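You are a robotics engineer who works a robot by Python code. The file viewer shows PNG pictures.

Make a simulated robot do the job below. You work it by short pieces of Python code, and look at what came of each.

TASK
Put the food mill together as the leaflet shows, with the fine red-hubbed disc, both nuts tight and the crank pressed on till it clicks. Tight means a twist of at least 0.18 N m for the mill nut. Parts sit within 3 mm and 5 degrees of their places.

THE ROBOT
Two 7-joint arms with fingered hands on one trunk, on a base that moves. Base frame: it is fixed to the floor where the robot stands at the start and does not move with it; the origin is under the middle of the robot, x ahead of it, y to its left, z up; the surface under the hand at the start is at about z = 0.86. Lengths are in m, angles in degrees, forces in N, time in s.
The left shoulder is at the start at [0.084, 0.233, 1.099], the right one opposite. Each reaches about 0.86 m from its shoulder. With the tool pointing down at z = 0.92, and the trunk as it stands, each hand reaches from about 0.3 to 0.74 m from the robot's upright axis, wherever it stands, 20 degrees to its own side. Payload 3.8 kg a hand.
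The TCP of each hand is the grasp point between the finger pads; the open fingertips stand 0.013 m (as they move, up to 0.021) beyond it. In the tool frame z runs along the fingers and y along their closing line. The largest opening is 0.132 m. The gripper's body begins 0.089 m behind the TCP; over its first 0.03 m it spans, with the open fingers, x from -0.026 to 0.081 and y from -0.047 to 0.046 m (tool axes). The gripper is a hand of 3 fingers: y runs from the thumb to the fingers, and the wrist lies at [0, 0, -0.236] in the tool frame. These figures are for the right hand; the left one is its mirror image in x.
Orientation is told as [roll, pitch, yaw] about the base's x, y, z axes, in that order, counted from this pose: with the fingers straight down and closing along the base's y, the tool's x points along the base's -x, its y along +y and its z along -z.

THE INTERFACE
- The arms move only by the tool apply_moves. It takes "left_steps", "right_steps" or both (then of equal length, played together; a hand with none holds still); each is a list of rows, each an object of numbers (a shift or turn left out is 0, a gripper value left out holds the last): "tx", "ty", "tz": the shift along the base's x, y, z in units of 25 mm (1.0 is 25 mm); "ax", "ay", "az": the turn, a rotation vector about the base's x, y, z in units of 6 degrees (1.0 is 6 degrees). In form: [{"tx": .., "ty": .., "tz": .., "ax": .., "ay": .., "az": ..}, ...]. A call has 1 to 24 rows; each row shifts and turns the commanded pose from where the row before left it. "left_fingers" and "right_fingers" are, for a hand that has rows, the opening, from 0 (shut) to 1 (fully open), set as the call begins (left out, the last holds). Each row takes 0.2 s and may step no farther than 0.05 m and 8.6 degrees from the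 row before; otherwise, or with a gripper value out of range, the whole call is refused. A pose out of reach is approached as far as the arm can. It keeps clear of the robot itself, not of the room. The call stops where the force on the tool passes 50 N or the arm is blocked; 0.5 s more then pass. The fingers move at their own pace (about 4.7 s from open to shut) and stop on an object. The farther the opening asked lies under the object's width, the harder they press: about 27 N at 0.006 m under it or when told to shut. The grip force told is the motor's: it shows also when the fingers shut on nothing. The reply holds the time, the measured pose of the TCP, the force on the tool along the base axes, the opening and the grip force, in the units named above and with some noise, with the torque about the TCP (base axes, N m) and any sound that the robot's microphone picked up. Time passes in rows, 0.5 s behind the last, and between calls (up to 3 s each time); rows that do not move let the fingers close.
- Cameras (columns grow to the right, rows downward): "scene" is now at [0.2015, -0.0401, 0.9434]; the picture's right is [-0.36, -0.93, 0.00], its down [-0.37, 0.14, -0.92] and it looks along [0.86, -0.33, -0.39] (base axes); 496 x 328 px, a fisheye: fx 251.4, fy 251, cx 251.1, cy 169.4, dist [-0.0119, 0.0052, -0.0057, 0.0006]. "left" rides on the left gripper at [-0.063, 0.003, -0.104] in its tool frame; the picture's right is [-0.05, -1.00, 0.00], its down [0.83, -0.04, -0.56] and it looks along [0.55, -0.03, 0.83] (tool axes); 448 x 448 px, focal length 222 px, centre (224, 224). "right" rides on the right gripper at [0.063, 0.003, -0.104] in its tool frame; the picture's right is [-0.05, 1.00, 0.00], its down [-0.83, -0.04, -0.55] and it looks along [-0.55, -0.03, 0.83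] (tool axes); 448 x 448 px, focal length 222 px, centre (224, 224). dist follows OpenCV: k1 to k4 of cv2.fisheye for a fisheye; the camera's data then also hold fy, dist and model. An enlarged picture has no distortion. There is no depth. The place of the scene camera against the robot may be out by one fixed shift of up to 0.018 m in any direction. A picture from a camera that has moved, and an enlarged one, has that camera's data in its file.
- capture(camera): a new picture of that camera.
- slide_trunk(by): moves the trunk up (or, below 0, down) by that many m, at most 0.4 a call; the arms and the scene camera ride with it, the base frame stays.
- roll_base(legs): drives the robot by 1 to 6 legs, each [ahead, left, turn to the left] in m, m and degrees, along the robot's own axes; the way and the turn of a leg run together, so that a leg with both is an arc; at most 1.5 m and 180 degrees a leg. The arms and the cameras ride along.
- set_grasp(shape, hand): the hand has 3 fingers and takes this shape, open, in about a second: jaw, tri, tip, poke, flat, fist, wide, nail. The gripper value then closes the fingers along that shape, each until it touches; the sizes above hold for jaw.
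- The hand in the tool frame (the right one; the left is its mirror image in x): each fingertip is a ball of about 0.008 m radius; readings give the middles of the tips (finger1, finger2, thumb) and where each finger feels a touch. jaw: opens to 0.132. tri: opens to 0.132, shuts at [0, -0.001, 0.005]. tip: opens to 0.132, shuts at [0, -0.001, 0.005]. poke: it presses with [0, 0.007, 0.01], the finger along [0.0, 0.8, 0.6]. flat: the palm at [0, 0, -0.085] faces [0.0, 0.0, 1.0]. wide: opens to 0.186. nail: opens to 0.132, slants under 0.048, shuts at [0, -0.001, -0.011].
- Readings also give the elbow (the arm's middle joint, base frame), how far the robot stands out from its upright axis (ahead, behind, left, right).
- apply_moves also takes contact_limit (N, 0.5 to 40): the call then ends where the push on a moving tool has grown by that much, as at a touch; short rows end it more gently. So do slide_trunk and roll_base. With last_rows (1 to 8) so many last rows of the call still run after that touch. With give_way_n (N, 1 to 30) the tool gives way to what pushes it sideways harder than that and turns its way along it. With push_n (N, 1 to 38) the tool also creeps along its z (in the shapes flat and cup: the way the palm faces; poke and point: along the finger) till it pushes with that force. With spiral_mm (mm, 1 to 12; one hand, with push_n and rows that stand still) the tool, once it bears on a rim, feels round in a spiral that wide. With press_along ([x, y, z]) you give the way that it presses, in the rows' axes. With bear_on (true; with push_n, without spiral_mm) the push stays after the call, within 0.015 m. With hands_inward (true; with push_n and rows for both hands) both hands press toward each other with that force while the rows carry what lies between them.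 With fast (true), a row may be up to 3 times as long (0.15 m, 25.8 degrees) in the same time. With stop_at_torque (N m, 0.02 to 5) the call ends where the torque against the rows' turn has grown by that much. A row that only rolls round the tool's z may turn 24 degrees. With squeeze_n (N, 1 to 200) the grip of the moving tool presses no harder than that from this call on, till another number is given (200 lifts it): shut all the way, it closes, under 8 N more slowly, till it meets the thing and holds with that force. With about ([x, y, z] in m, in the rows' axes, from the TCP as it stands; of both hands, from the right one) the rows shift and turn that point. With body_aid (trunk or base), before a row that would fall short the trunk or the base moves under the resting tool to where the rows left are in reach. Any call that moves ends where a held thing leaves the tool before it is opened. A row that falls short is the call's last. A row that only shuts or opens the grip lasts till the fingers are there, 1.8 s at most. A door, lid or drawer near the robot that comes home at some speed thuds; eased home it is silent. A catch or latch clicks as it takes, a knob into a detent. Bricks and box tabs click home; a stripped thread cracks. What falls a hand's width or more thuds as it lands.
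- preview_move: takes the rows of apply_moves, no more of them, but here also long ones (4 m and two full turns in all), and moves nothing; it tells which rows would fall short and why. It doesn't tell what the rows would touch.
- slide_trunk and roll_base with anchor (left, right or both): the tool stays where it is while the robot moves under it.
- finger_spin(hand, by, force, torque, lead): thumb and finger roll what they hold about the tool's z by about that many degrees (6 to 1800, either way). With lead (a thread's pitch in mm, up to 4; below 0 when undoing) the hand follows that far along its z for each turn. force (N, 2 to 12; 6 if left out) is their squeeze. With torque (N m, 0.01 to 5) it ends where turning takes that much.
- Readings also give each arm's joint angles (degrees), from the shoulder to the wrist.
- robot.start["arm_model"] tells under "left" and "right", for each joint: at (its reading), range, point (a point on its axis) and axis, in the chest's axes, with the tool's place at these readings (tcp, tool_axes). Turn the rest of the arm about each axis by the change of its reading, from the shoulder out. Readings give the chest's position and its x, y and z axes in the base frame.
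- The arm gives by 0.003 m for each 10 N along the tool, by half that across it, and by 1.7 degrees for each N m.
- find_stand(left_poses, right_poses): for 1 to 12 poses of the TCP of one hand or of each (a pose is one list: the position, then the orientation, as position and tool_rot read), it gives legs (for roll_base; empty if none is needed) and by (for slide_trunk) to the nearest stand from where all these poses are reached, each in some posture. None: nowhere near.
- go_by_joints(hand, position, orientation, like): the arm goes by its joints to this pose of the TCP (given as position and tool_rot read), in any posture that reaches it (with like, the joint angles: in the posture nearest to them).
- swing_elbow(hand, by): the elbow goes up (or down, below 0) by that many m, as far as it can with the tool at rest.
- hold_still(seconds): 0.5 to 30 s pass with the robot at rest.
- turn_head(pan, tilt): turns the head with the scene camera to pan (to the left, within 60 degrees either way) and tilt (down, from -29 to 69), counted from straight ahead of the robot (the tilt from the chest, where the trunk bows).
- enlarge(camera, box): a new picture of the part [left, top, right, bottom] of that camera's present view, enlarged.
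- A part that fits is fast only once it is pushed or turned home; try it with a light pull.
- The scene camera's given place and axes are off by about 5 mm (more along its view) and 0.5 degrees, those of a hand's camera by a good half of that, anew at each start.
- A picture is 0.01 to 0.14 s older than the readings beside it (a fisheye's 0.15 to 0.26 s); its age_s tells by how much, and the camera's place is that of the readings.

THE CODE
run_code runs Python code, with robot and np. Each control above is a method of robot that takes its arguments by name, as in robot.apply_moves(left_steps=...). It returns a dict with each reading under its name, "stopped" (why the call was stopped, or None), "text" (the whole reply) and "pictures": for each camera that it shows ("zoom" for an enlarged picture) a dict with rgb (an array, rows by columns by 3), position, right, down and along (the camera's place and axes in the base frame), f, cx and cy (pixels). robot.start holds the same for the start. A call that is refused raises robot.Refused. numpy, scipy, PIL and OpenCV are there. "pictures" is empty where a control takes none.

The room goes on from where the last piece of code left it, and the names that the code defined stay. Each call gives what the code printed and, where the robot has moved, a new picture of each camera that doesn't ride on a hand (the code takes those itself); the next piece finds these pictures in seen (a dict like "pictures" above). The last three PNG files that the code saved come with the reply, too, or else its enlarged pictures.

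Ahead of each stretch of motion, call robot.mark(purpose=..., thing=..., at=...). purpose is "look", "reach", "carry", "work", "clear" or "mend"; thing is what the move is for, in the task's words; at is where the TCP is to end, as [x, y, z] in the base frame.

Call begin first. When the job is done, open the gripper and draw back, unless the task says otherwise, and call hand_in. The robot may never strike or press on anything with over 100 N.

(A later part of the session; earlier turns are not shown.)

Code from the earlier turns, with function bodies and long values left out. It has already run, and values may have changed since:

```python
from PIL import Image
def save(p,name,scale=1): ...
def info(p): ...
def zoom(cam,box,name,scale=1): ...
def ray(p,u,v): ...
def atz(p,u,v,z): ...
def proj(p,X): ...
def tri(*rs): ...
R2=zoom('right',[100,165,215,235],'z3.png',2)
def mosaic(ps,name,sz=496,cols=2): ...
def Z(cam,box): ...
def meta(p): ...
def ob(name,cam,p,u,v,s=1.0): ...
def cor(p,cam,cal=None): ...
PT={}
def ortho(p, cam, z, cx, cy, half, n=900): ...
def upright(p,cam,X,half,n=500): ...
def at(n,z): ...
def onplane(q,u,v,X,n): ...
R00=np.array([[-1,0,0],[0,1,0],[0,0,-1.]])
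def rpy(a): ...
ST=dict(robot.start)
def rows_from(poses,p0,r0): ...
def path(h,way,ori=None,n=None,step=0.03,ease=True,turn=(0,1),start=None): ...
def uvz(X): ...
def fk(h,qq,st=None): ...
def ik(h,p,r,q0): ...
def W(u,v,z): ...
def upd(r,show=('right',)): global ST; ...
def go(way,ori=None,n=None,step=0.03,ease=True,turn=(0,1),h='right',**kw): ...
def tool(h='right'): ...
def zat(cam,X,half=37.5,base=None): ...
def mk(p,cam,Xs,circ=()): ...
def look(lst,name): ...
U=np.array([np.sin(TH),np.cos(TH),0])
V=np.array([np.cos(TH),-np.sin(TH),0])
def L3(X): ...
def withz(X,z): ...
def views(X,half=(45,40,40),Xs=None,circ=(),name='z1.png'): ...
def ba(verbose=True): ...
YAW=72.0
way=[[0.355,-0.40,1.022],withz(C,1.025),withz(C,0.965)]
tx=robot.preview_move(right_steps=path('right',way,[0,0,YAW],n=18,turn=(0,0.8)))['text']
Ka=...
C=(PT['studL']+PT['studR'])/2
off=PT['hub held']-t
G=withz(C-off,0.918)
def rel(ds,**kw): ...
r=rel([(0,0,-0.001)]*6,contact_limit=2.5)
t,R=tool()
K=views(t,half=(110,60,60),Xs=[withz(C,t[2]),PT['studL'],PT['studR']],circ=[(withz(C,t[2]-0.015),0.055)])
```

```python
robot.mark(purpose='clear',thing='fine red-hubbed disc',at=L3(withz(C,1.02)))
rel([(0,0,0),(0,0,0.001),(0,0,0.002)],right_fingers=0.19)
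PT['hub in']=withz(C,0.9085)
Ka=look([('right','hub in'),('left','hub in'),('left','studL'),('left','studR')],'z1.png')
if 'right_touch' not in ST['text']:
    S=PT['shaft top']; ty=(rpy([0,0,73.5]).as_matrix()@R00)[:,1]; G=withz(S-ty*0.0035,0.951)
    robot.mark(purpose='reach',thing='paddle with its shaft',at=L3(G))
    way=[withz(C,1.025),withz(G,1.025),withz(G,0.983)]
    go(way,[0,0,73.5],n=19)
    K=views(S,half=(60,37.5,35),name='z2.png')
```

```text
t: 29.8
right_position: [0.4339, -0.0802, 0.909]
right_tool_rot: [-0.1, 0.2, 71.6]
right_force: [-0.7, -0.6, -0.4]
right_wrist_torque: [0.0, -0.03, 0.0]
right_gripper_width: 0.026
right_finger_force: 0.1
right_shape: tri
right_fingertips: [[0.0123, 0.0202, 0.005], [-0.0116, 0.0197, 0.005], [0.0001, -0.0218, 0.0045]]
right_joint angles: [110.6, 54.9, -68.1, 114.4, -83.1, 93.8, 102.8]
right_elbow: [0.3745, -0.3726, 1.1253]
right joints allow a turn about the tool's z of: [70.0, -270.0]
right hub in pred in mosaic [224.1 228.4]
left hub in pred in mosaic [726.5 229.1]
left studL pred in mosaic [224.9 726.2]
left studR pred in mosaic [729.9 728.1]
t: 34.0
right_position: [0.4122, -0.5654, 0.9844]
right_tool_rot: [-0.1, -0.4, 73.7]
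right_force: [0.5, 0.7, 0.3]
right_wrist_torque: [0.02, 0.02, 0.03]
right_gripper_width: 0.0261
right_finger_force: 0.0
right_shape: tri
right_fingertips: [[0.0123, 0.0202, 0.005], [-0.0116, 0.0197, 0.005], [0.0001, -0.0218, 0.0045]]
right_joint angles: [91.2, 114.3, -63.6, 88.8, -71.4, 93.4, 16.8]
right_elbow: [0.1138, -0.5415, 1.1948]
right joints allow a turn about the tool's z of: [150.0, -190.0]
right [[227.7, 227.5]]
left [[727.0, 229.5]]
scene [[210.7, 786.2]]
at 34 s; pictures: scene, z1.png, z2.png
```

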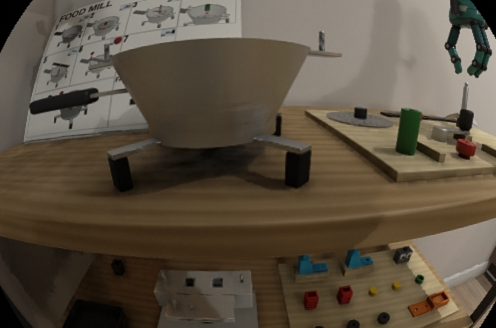

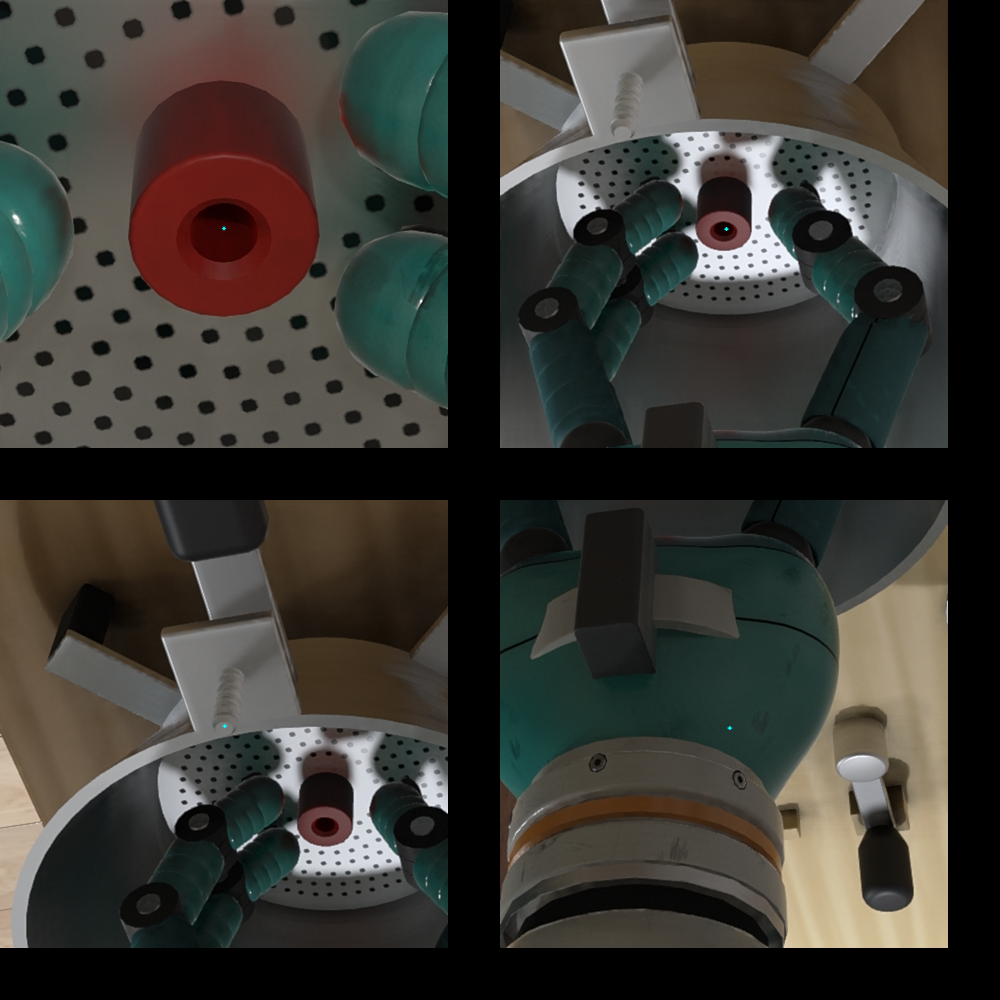

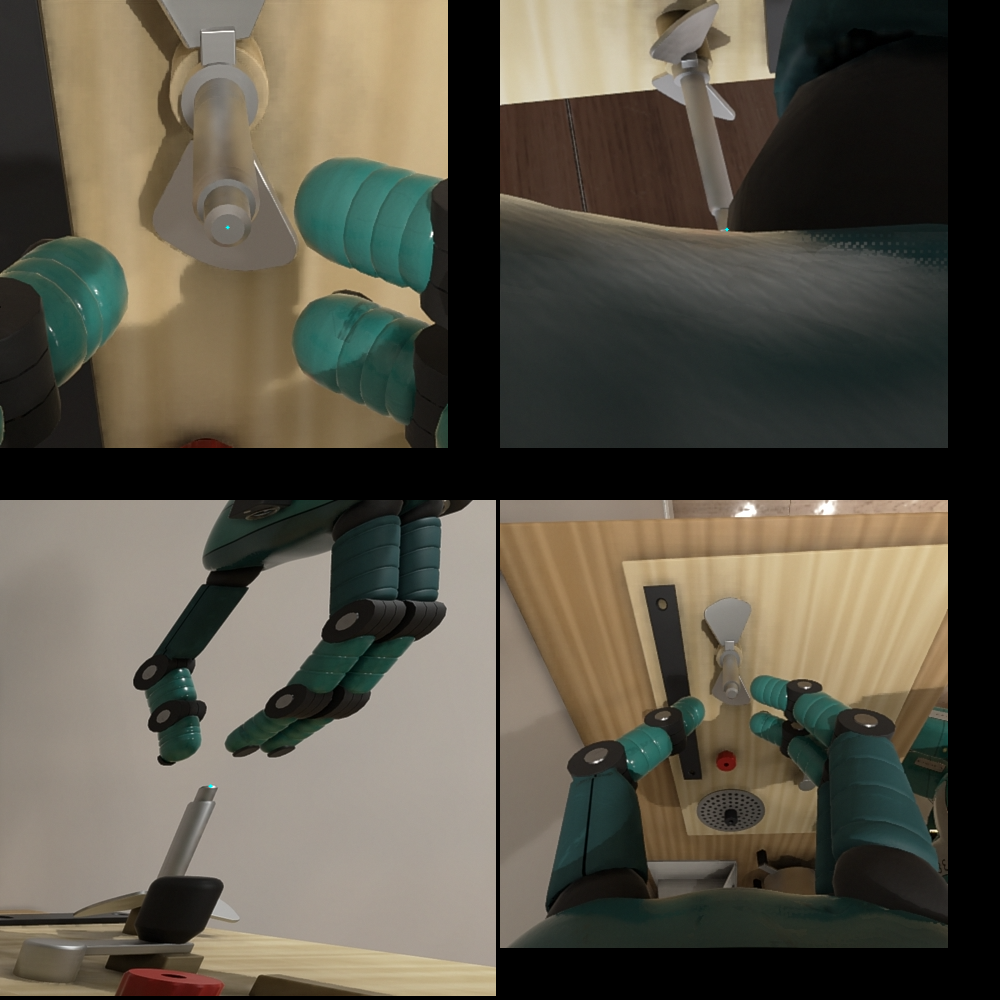

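```python
ob('hub in','right',Ka[0],224,241); ob('hub in','left',Ka[1],223.5,231.5); ob('shaft top','right',K['right'],228,228.5)
PT['bar a']=2*PT['bar m']-PT['bar b']
Kb=look([('right','bar a'),('right','bar b'),('right','nut2 top'),('left','hub in')],'z2.png')
go([G],[0,0,73.5],n=4)
t,R=tool(); print('shaft in tool',R.T@(S-t))
d=G-t; d[2]=0
rel([d*0.5 if np.linalg.norm(d)>0.0015 else (0,0,0),(0,0,0),(0,0,0),(0,0,0),(0,0,0)],right_fingers=0,squeeze_n=4)
K=views(S,half=(60,37.5,35))
```

```text
right bar a pred in mosaic [228.5 229.5]
right bar b pred in mosaic [725.1 227.3]
right nut2 top pred in mosaic [228.4 724.9]
left hub in pred in mosaic [726.4 729.2]
t: 35.1
right_position: [0.4133, -0.5684, 0.9498]
right_tool_rot: [0.0, 0.4, 73.3]
right_force: [0.4, -0.3, -0.4]
right_wrist_torque: [0.02, -0.01, 0.0]
right_gripper_width: 0.0261
right_finger_force: 0.0
right_shape: tri
right_fingertips: [[0.0123, 0.0202, 0.005], [-0.0116, 0.0197, 0.005], [0.0001, -0.0218, 0.0045]]
right_joint angles: [88.0, 114.3, -66.3, 90.3, -71.5, 87.6, 17.1]
right_elbow: [0.1146, -0.5421, 1.1894]
right joints allow a turn about the tool's z of: [150.0, -190.0]
shaft in tool [-0.0003  0.0041 -0.0141]
t: 37.3
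right_position: [0.4135, -0.5681, 0.9499]
right_tool_rot: [0.0, 0.4, 73.3]
right_force: [-0.2, 0.8, -0.3]
right_mean force: [-0.14, 0.23, 0.12]
right_wrist_torque: [-0.03, 0.0, -0.03]
right_gripper_width: 0.0
right_finger_force: 3.7
right_shape: tri
right_fingertips: [[0.012, 0.0057, 0.0043], [-0.0121, 0.0094, 0.0057], [-0.0001, -0.0091, 0.0034]]
right_touch: [[0.0053, 0.0048, 0.0054], [-0.0059, 0.0074, 0.0061], [-0.0006, -0.0015, 0.0047]]
right_joint angles: [88.0, 114.3, -66.3, 90.3, -71.5, 87.6, 17.1]
right_elbow: [0.1146, -0.5421, 1.1894]
right joints allow a turn about the tool's z of: [150.0, -180.0]
right [[224.7, 224.4]]
left [[727.1, 229.5]]
scene [[210.6, 786.3]]
at 37 s; pictures: scene, z2.png, z1.png
```

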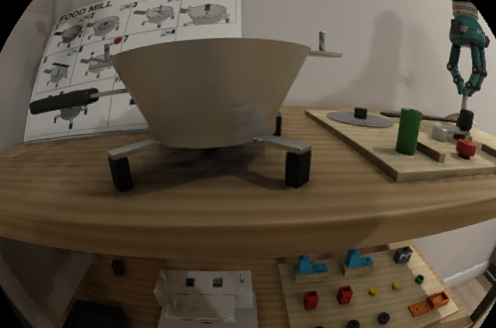

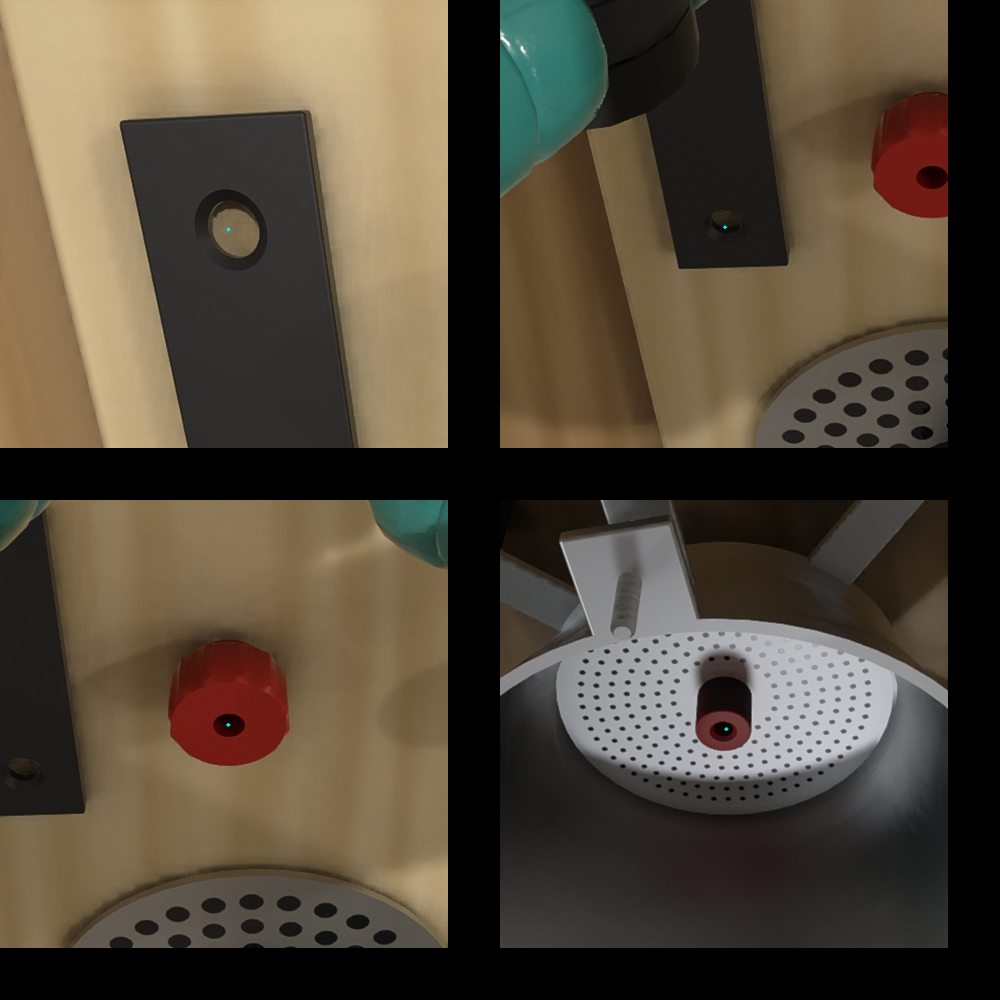

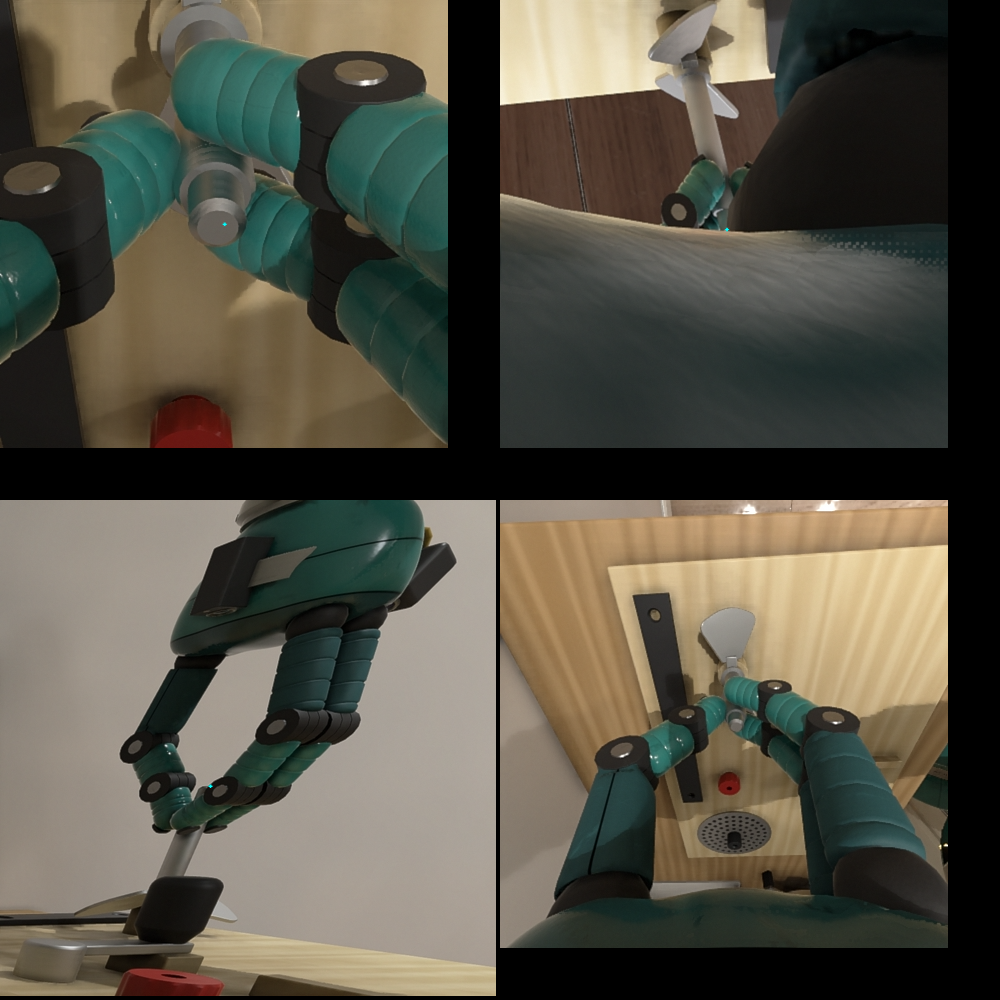

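```python
ob('bar a','right',Kb[0],231,230); ob('bar b','right',Kb[1],225,226,2); ob('nut2 top','right',Kb[2],229,225.5); ob('hub in','left',Kb[3],223.5,231); ob('bar a','right',R2,117/2,486/2,3)
ba(['hub in','bar a','bar m','bar b','shaft top','sleeve top'])
robot.mark(purpose='carry',thing='paddle with its shaft',at=L3(withz(PT['hub in'],0.967)))
rel([(0,0,z) for z in (0.003,0.005,0.006,0.008,0.010,0.012,0.012)])
t,R=tool(); A=t+R@np.array([0,0.004,0.005])
K=views(A-[0,0,0.03],half=(60,37.5,35),Xs=[A+[0,0,0.019],A-[0,0,0.07]])
Image.fromarray(upright(K['scene'],'scene',A-[0,0,0.03],0.0625,1000)).save('z2.png')
```

```text
scene [-8.3  3.6  3.7] [ 0.33 -0.17  0.41] sd [1.1 1.4 1.1]
left [ 2.3  2.1 -2.9] [-0.01 -0.25 -0.04] sd [0.9 1.2 1.4]
right [-2.6  0.7 -3.4] [ 0.09 -0.1  -0.09] sd [0.6 0.6 1.2]
shot rms 0.15 0.05
bar a [ 0.4515 -0.625   0.8752] sd [1.1 0.9 3.3] err [0.  0.5]
bar b [ 0.5098 -0.429   0.8754] sd [0.6 0.7 1.2] err [0.2 0.3 0.2 0.1]
bar m [ 0.4807 -0.5271  0.8753] sd [0.7 0.7 1.3] err [0.5 0.1 0.1 0.1]
hub in [ 0.4328 -0.0794  0.91  ] sd [0.7 0.9 1.6] err [0. 0. 0.]
shaft top [ 0.4095 -0.5668  0.9642] sd [0.5 0.7 1.3] err [0.6 0.2 0.  0. ]
sleeve top [ 0.3482 -0.2551  0.9144] sd [0.6 0.8 1.1] err [0.1 0.1 0. ]
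t: 39.2
right_position: [0.4138, -0.5677, 1.0054]
right_tool_rot: [0.0, 0.4, 73.3]
right_force: [0.5, -0.3, -1.1]
right_wrist_torque: [-0.02, 0.0, 0.04]
right_gripper_width: 0.0
right_finger_force: 4.3
right_shape: tri
right_fingertips: [[0.012, 0.0057, 0.0043], [-0.0118, 0.0086, 0.0048], [-0.0001, -0.0091, 0.0034]]
right_touch: [[0.0056, 0.0056, 0.0049], [-0.0059, 0.0068, 0.0049], [-0.0014, -0.0011, 0.0038]]
right_joint angles: [91.4, 113.3, -59.6, 86.2, -72.6, 98.1, 17.0]
right_elbow: [0.1221, -0.5383, 1.1917]
right joints allow a turn about the tool's z of: [150.0, -180.0]
right [[235.4, 373.6], [219.2, 154.7]]
left [[757.2, 364.7], [702.4, 129.5]]
scene [[248.3, 695.9], [180.8, 853.5]]
at 39 s; pictures: scene, z1.png, z2.png
```

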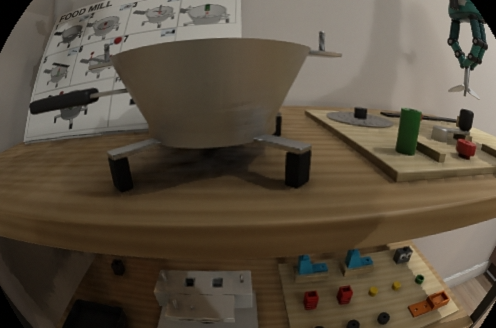

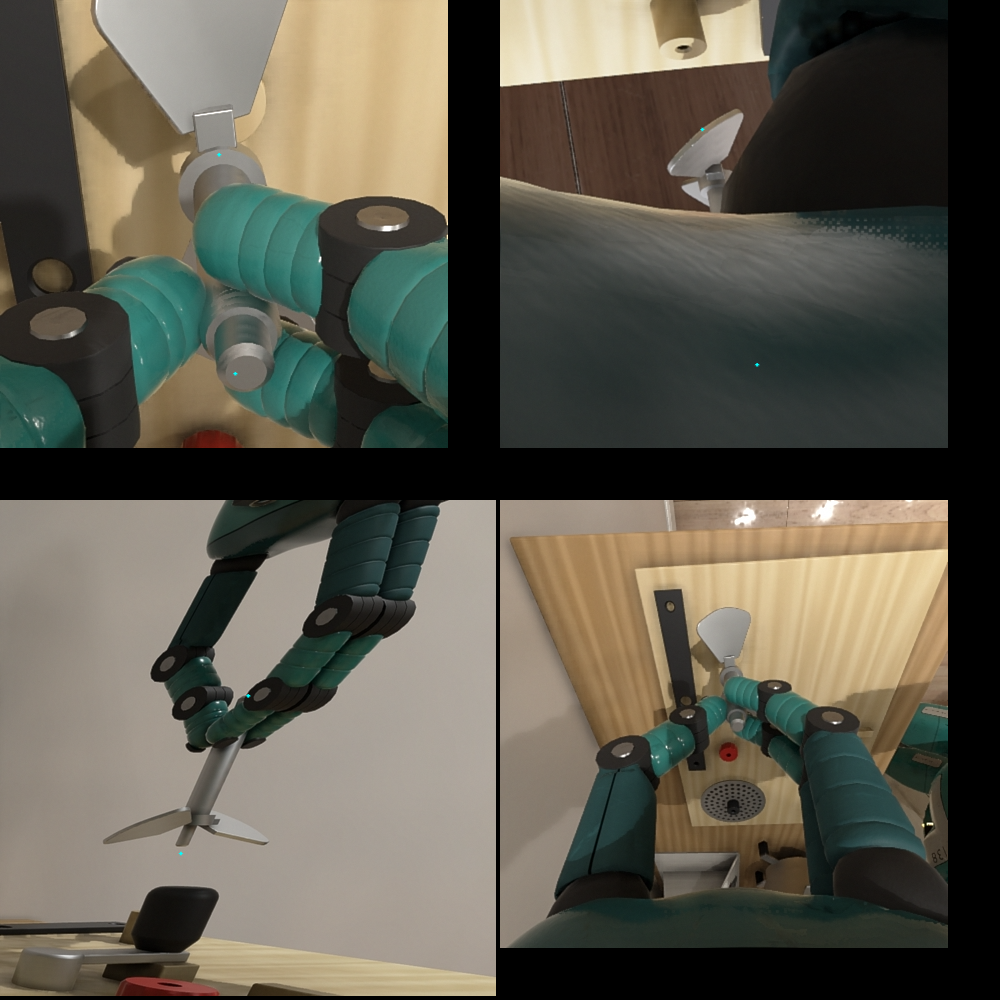

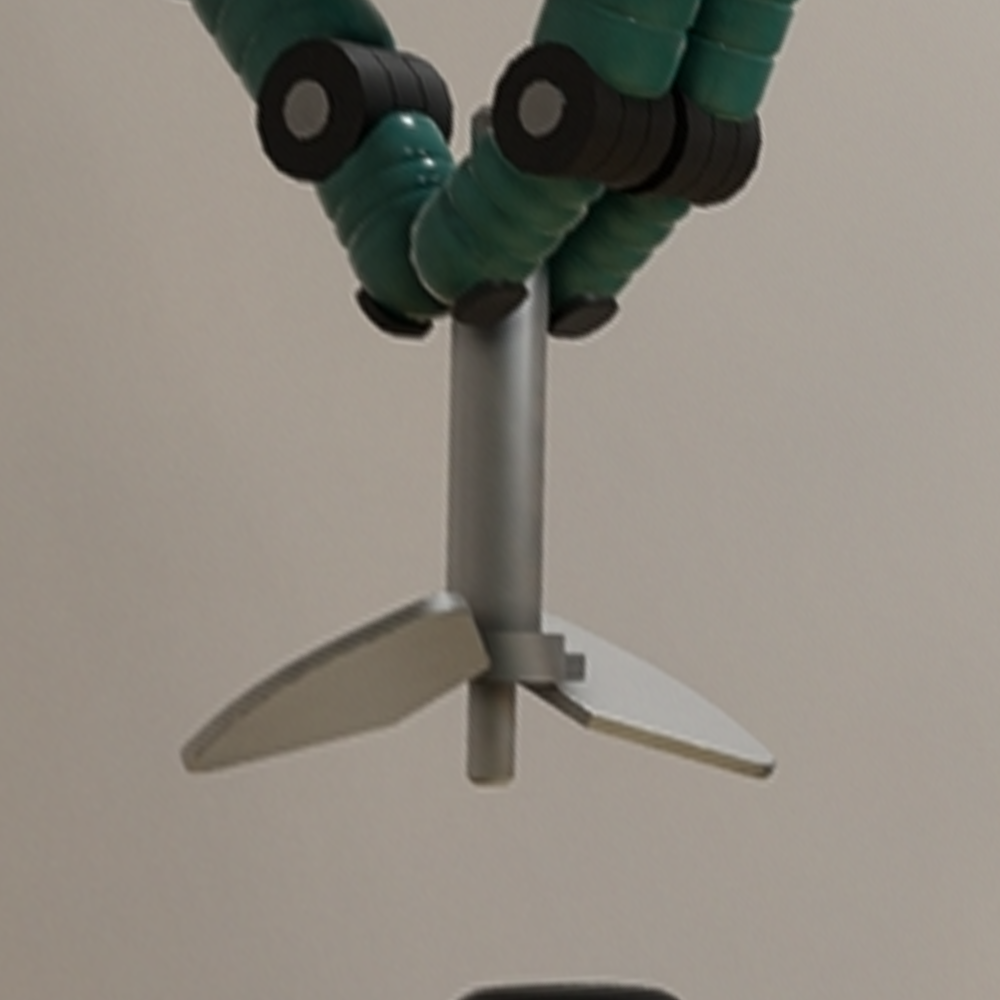

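```python
ty=(rpy([0,0,YAW]).as_matrix()@R00)[:,1]; G=withz(PT['hub in']-ty*0.0042,1.046)
way=[[0.413,-0.52,1.06],[0.422,-0.30,1.074],withz(G,1.074),G]
tx=robot.preview_move(right_steps=path('right',way,[0,0,YAW],n=20))['text']; print(tx)
if tx.startswith('every'):
    go(way,[0,0,YAW],n=20)
    t,R=tool(); pin=t+R@np.array([0,0.0042,0.0705]); top=t+R@np.array([0,0.005,-0.014]); col=t+R@np.array([0,0.0042,0.0515])
    K=views(col,half=(37.5,37.5,35),Xs=[pin,col,top],circ=[(col,0.009)])
```

```text
every row is in reach
right fingertips at the last pose, as now bent (base frame): [[0.427, -0.092, 1.042], [0.432, -0.068, 1.042], [0.445, -0.085, 1.043]]
t: 43.6
right_position: [0.4368, -0.0816, 1.0474]
right_tool_rot: [0.4, -0.2, 72.3]
right_force: [-0.4, -0.4, -0.8]
right_wrist_torque: [-0.01, 0.01, -0.03]
right_gripper_width: 0.0
right_finger_force: 2.5
right_shape: tri
right_fingertips: [[0.012, 0.0057, 0.0043], [-0.0118, 0.0086, 0.0048], [-0.0001, -0.0091, 0.0034]]
right_touch: [[0.0049, 0.0046, 0.0048], [-0.0058, 0.0071, 0.0058], [-0.001, -0.0013, 0.0043]]
right_joint angles: [129.3, 58.2, -70.1, 104.9, -65.9, 99.6, 96.5]
right_elbow: [0.3548, -0.3647, 1.2181]
right joints allow a turn about the tool's z of: [80.0, -270.0]
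right [[223.0, 176.2], [227.6, 229.0], [262.9, 523.9]]
left [[729.0, 170.9], [727.1, 229.3], [715.5, 479.1]]
scene [[273.8, 771.7], [264.7, 635.1], [226.4, 67.5]]
at 44 s; pictures: scene, z1.png
```

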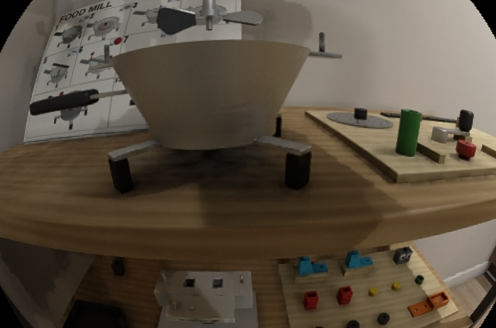

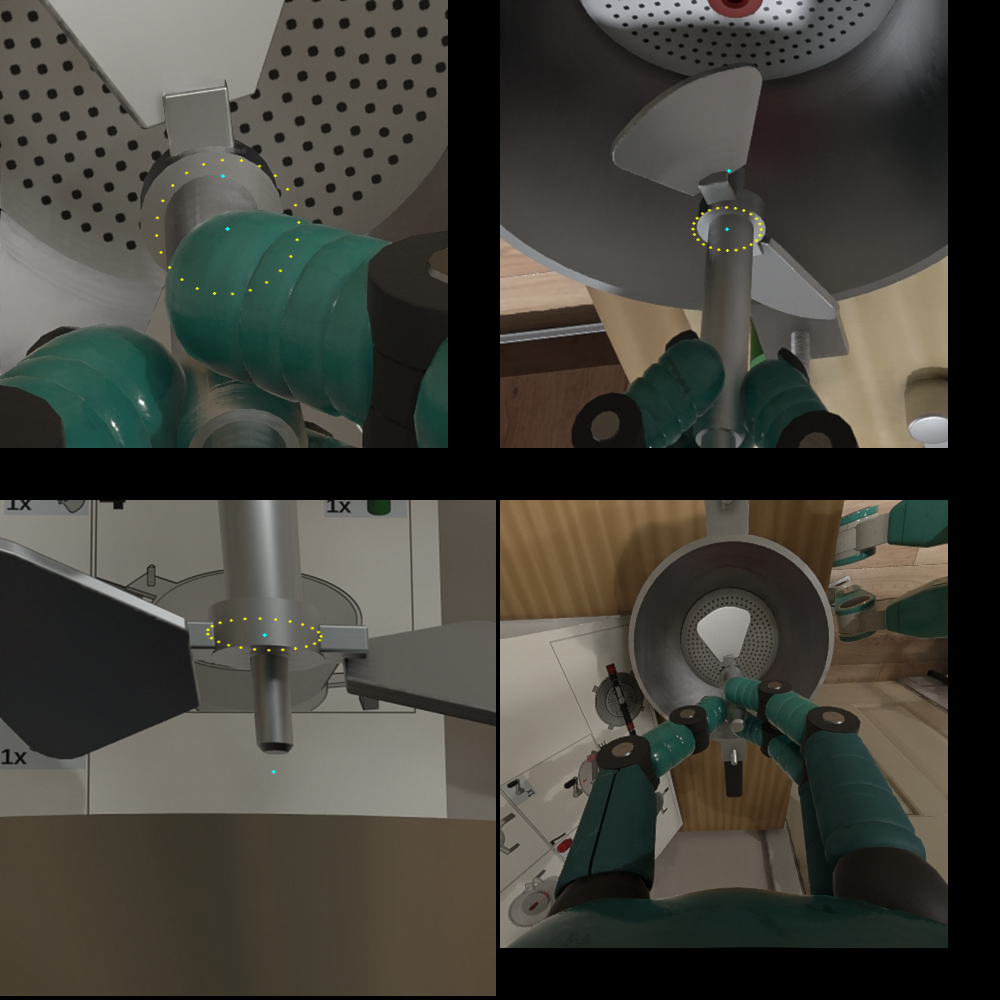

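```python
K2=views(col,half=(37.5,37.5,35),Xs=[pin,col,top],circ=[(col,0.009)])
for c in ['right','left','scene']: print(c,K[c]['position'],K2[c]['position'])
X,e=tri(ray(cor(K['right'],'right'),211,215),ray(cor(K['left'],'left'),230,228),ray(cor(K['scene'],'scene'),263.5,117)); print('collar',X,e,R.T@(X-t))
X,e=tri(ray(cor(K['left'],'left'),235,171),ray(cor(K['scene'],'scene'),275.5,251)); print('pin',X,e,R.T@(X-t))
Ka=look([('right','studL'),('right','studR'),('left','hub in'),('scene','studR')],'z2.png')
```

```text
right [[223.0, 176.2], [227.6, 229.0], [262.9, 523.9]]
left [[729.0, 170.9], [727.1, 229.3], [715.5, 479.1]]
scene [[273.8, 771.7], [264.7, 635.1], [226.4, 67.5]]
right [ 0.4153 -0.1416  1.151 ] [ 0.4153 -0.1416  1.151 ]
left [0.5903 0.174  1.2158] [0.5903 0.174  1.2158]
scene [ 0.2021 -0.0402  0.9473] [ 0.2021 -0.0402  0.9473]
collar [ 0.4335 -0.081   0.9969] [0.0018 0.0014 0.0018] [0.0006 0.003  0.0505]
pin [ 0.4344 -0.0801  0.9793] [0.0012 0.0012] [-0.0005  0.0022  0.0682]
right studL pred in mosaic [226.3 227.4]
right studR pred in mosaic [728.6 -24.5]
left hub in pred in mosaic [224.4 725.4]
scene studR pred in mosaic [724.4 754.6]
at 44 s; pictures: z1.png, z2.png
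```

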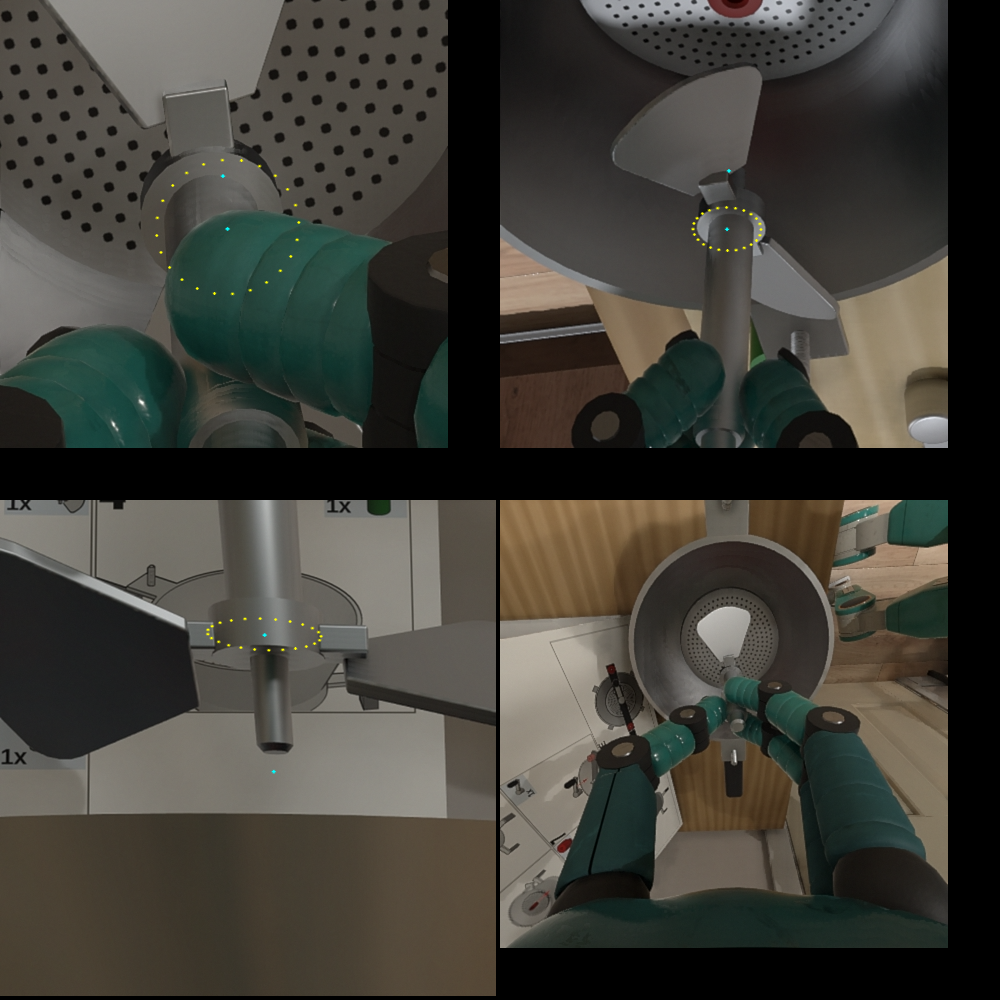

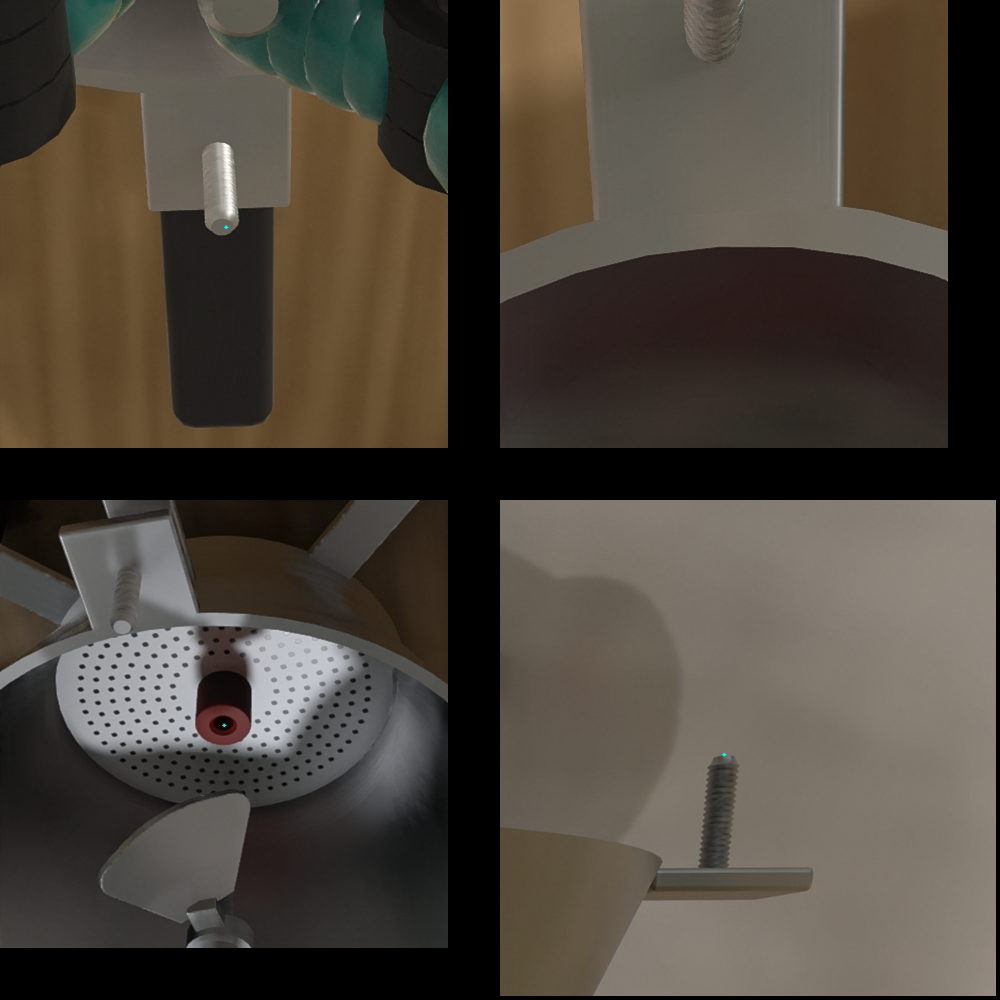

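```python
def go(way,ori=None,n=None,step=0.03,ease=True,turn=(0,1),h='right',still=0,**kw):
    return upd(robot.apply_moves(**{h+'_steps':path(h,way,ori,n,step,ease,turn)+[{}]*still},**kw),(h,))
def RT(yaw): return rpy([0,0,yaw]).as_matrix()@R00
HUB=withz(PT['hub in'],0.909); pinT=np.array([0.0002,0.0025,0.0705])
G=HUB+[0,0,0.0035]-RT(YAW)@pinT
go([G],[0,0,YAW],n=6,still=1)
t,R=tool(); pin=t+R@pinT; col=t+R@np.array([0.0002,0.003,0.0515]); print('pin-hub',pin-HUB)
K=views(col,half=(37.5,37.5,35),Xs=[pin,HUB],circ=[(col,0.009)])
p=zat('left',HUB+[0,0,0.008],20); Image.fromarray(mk(p,'left',[HUB,HUB+[0,0,0.0225]])).resize((896,896),Image.LANCZOS).save('z2.png')
```

```text
t: 45.2
right_position: [0.4352, -0.0803, 0.9819]
right_tool_rot: [-0.2, -0.1, 71.8]
right_force: [-0.2, -0.1, -0.7]
right_wrist_torque: [0.01, -0.02, 0.03]
right_gripper_width: 0.0
right_finger_force: 3.3
right_shape: tri
right_fingertips: [[0.012, 0.0057, 0.0043], [-0.0125, 0.0096, 0.0062], [-0.0001, -0.0091, 0.0034]]
right_touch: [[0.0045, 0.0048, 0.0052], [-0.0053, 0.0072, 0.0044], [-0.0012, -0.002, 0.0038]]
right_joint angles: [123.3, 58.0, -72.7, 111.0, -72.3, 93.4, 99.7]
right_elbow: [0.3621, -0.3707, 1.1897]
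right joints allow a turn about the tool's z of: [80.0, -270.0]
pin-hub [ 0.0002 -0.0003  0.0024]
right [[221.3, 174.9], [223.1, 170.2]]
left [[731.2, 181.2], [730.4, 175.6]]
scene [[279.8, 907.8], [279.5, 924.2]]
at 45 s; pictures: scene, z1.png, z2.png
```

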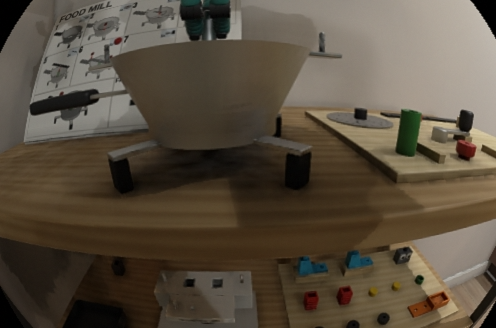

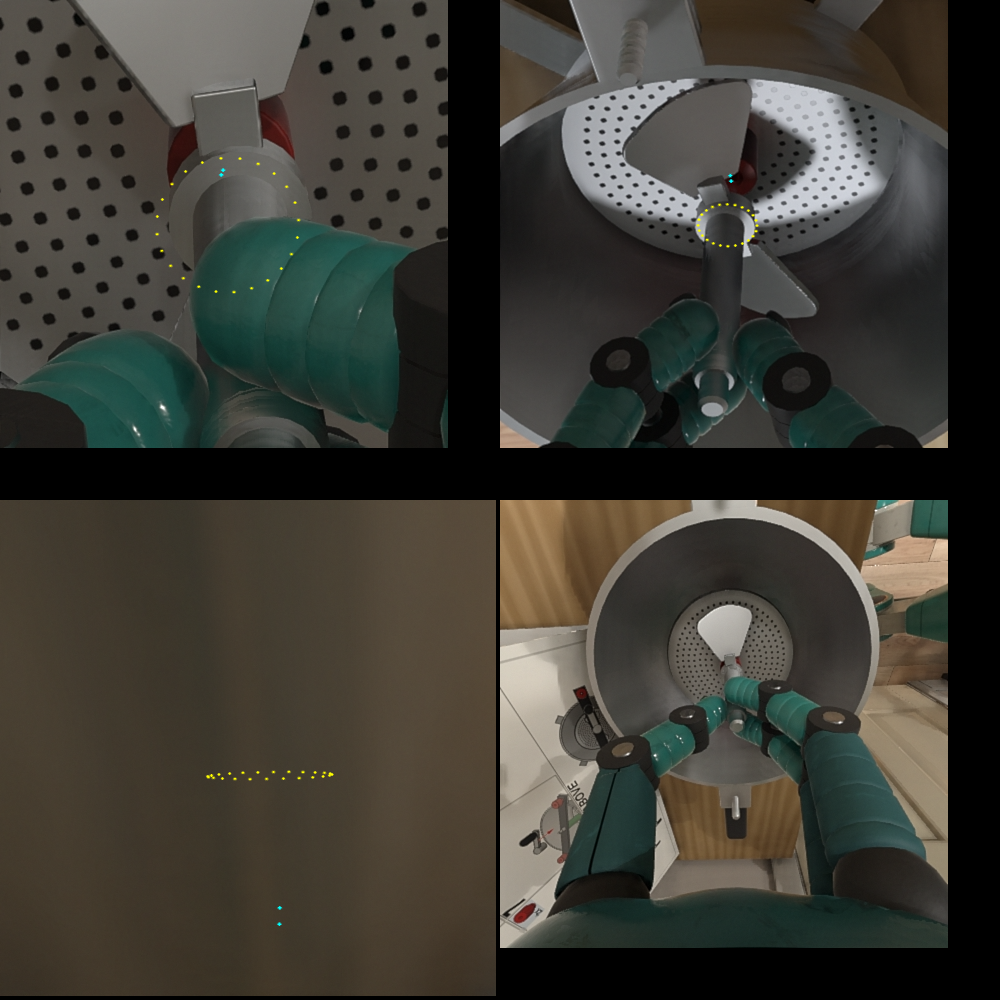

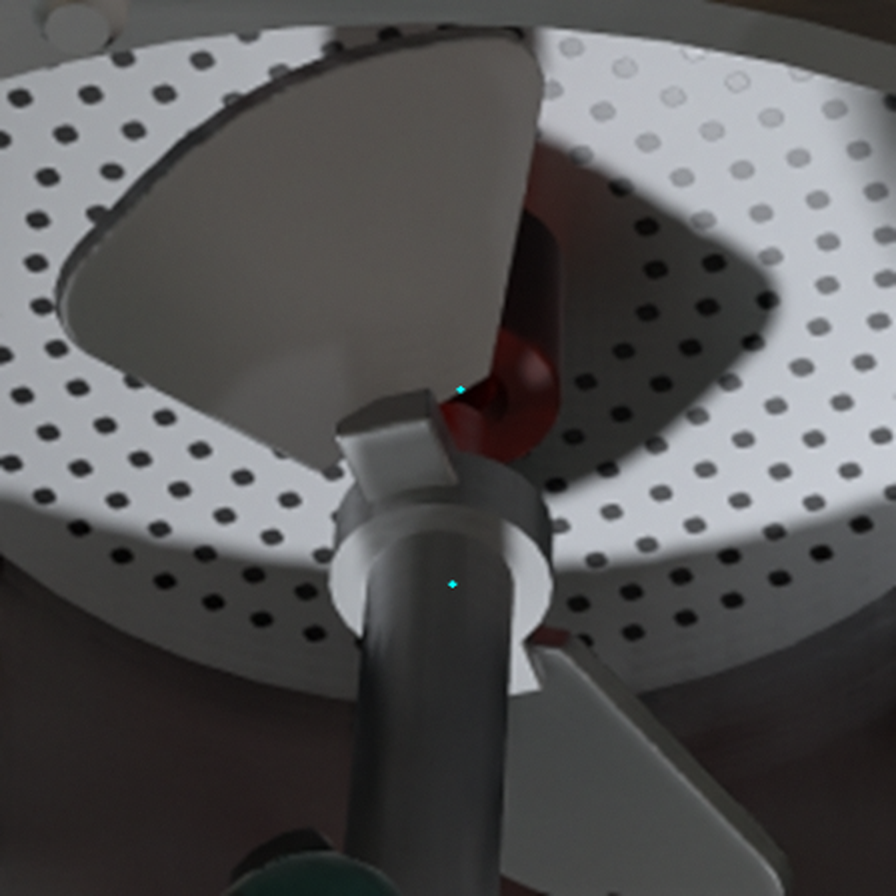

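```python
d=V*0.0006+U*0.0003
r=rel([(d[0],d[1],-0.0015)]+[(0,0,-0.0015)]*10+[(0,0,0)],contact_limit=3)
t,R=tool(); pin=t+R@pinT; col=t+R@np.array([0.0002,0.0042,0.0515]); top=t+R@np.array([0,0.005,-0.014]); print('pin-hub',pin-HUB)
K=views(col+[0,0,0.02],half=(50,37.5,35),Xs=[top,HUB],circ=[(HUB+[0,0,0.0062],0.009)])
p=zat('left',HUB+[0,0,0.008],20); Image.fromarray(mk(p,'left',[HUB],[(HUB+[0,0,0.0062],0.009)])).resize((896,896),Image.LANCZOS).save('z2.png')
```

```text
t: 47.7
right_position: [0.4361, -0.0813, 0.9675]
right_tool_rot: [-0.2, -0.2, 71.8]
right_force: [0.0, -0.3, 2.1]
right_wrist_torque: [0.01, 0.02, 0.02]
right_gripper_width: 0.0
right_finger_force: 3.2
right_shape: tri
right_fingertips: [[0.012, 0.0057, 0.0043], [-0.0125, 0.0096, 0.0062], [-0.0001, -0.0091, 0.0034]]
right_touch: [[0.0049, 0.0045, 0.0049], [-0.0058, 0.007, 0.0044], [-0.0008, -0.0028, 0.0041]]
right_joint angles: [121.8, 57.9, -73.3, 111.9, -74.0, 92.0, 100.0]
right_elbow: [0.3635, -0.3708, 1.184]
right joints allow a turn about the tool's z of: [70.0, -270.0]
pin-hub [ 0.0012 -0.0012 -0.012 ]
right [[244.4, 399.6], [221.2, 165.5]]
left [[719.0, 352.2], [730.7, 163.2]]
scene [[241.0, 416.2], [274.6, 962.0]]
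at 48 s; pictures: scene, z1.png, z2.png
```

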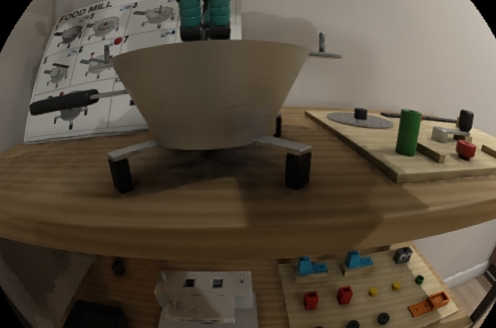

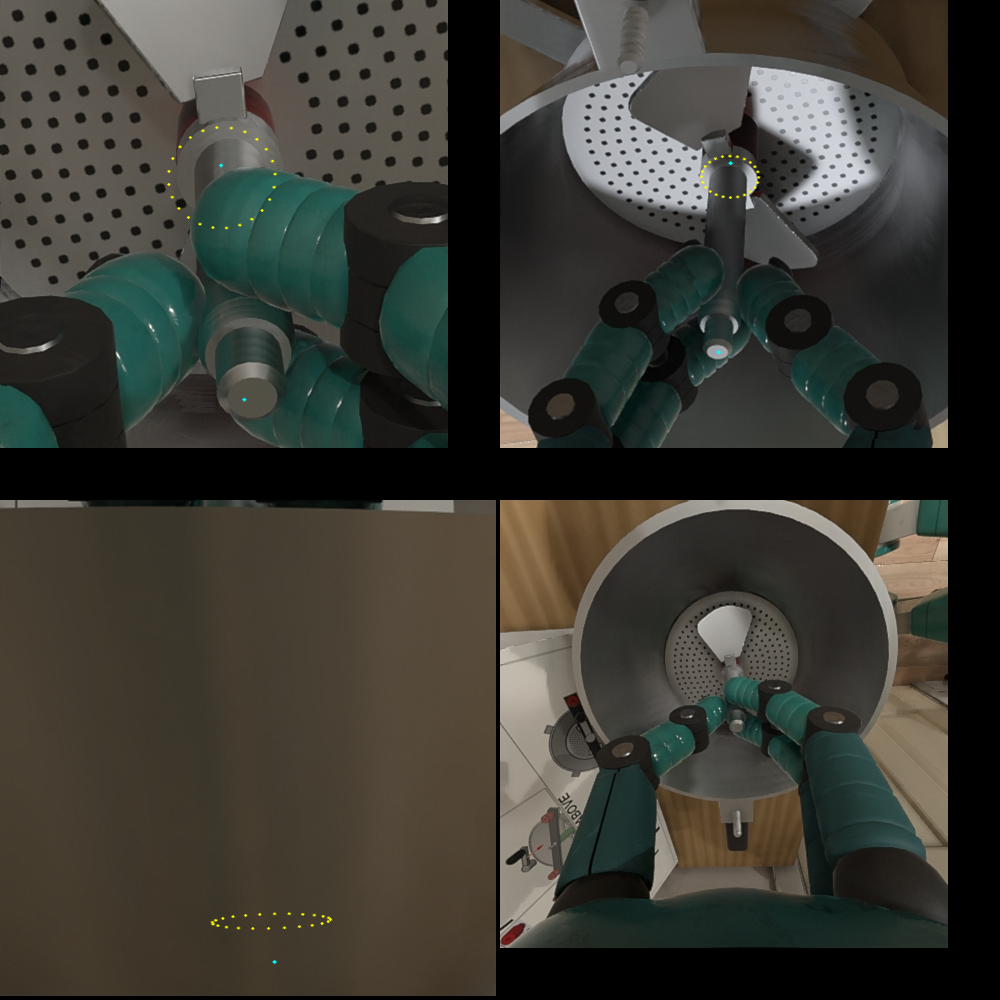

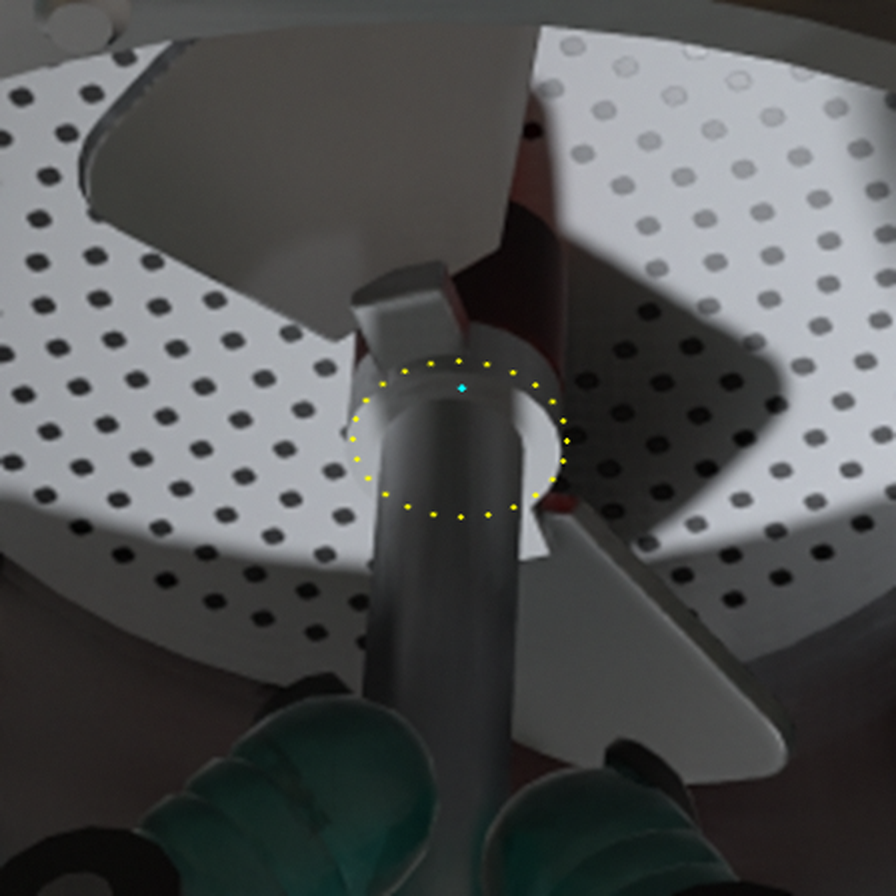

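```python
t,R=tool()
robot.mark(purpose='clear',thing='paddle with its shaft',at=L3(withz(t,1.02)))
rel([(0,0,0),(0,0,0),(0,0,0.001),(0,0,0.002)],right_fingers=0.27)
if 'right_touch' not in ST['text']:
    S=PT['sleeve top']; G=withz(S-RT(YAW)[:,1]*0.0017,0.912)
    robot.mark(purpose='reach',thing='green sleeve',at=L3(G))
    go([withz(t,1.025),withz(G,1.025),withz(G,0.937)],[0,0,YAW],n=12,still=1)
    K=views(S,half=(60,37.5,35),name='z1.png',circ=[(S,0.011)])
    PT['shaft in']=withz(HUB,0.9815)
    Ka=look([('left','shaft in'),('scene','shaft in'),('left','studR'),('scene','studR')],'z2.png')
```

```text
t: 49.5
right_position: [0.4359, -0.0804, 0.9695]
right_tool_rot: [-0.2, -0.1, 71.8]
right_force: [0.8, 0.4, 0.1]
right_wrist_torque: [0.02, 0.0, -0.02]
right_gripper_width: 0.0364
right_finger_force: 0.1
right_shape: tri
right_fingertips: [[0.012, 0.026, 0.0052], [-0.0118, 0.0254, 0.0048], [-0.0004, -0.0267, 0.004]]
right_joint angles: [122.0, 57.9, -73.2, 111.7, -73.7, 92.3, 100.0]
right_elbow: [0.3663, -0.3697, 1.1861]
right joints allow a turn about the tool's z of: [70.0, -270.0]
t: 52.3
right_position: [0.3503, -0.2538, 0.937]
right_tool_rot: [-0.2, -0.1, 71.8]
right_force: [-0.2, 0.3, -0.1]
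right_wrist_torque: [0.01, 0.02, 0.03]
right_gripper_width: 0.0364
right_finger_force: 0.1
right_shape: tri
right_fingertips: [[0.012, 0.026, 0.0052], [-0.0118, 0.0254, 0.0048], [-0.0004, -0.0267, 0.004]]
right_joint angles: [112.0, 96.4, -71.7, 138.3, -72.3, 86.4, 86.0]
right_elbow: [0.2089, -0.5183, 1.1823]
right joints allow a turn about the tool's z of: [80.0, -260.0]
right [[227.0, 226.0]]
left [[729.6, 228.1]]
scene [[211.0, 777.1]]
left shaft in pred in mosaic [228.9 224.6]
scene shaft in pred in mosaic [770.9 220.3]
left studR pred in mosaic [229.1 728.6]
scene studR pred in mosaic [725.  746.5]
at 52 s; pictures: scene, z1.png, z2.png
```

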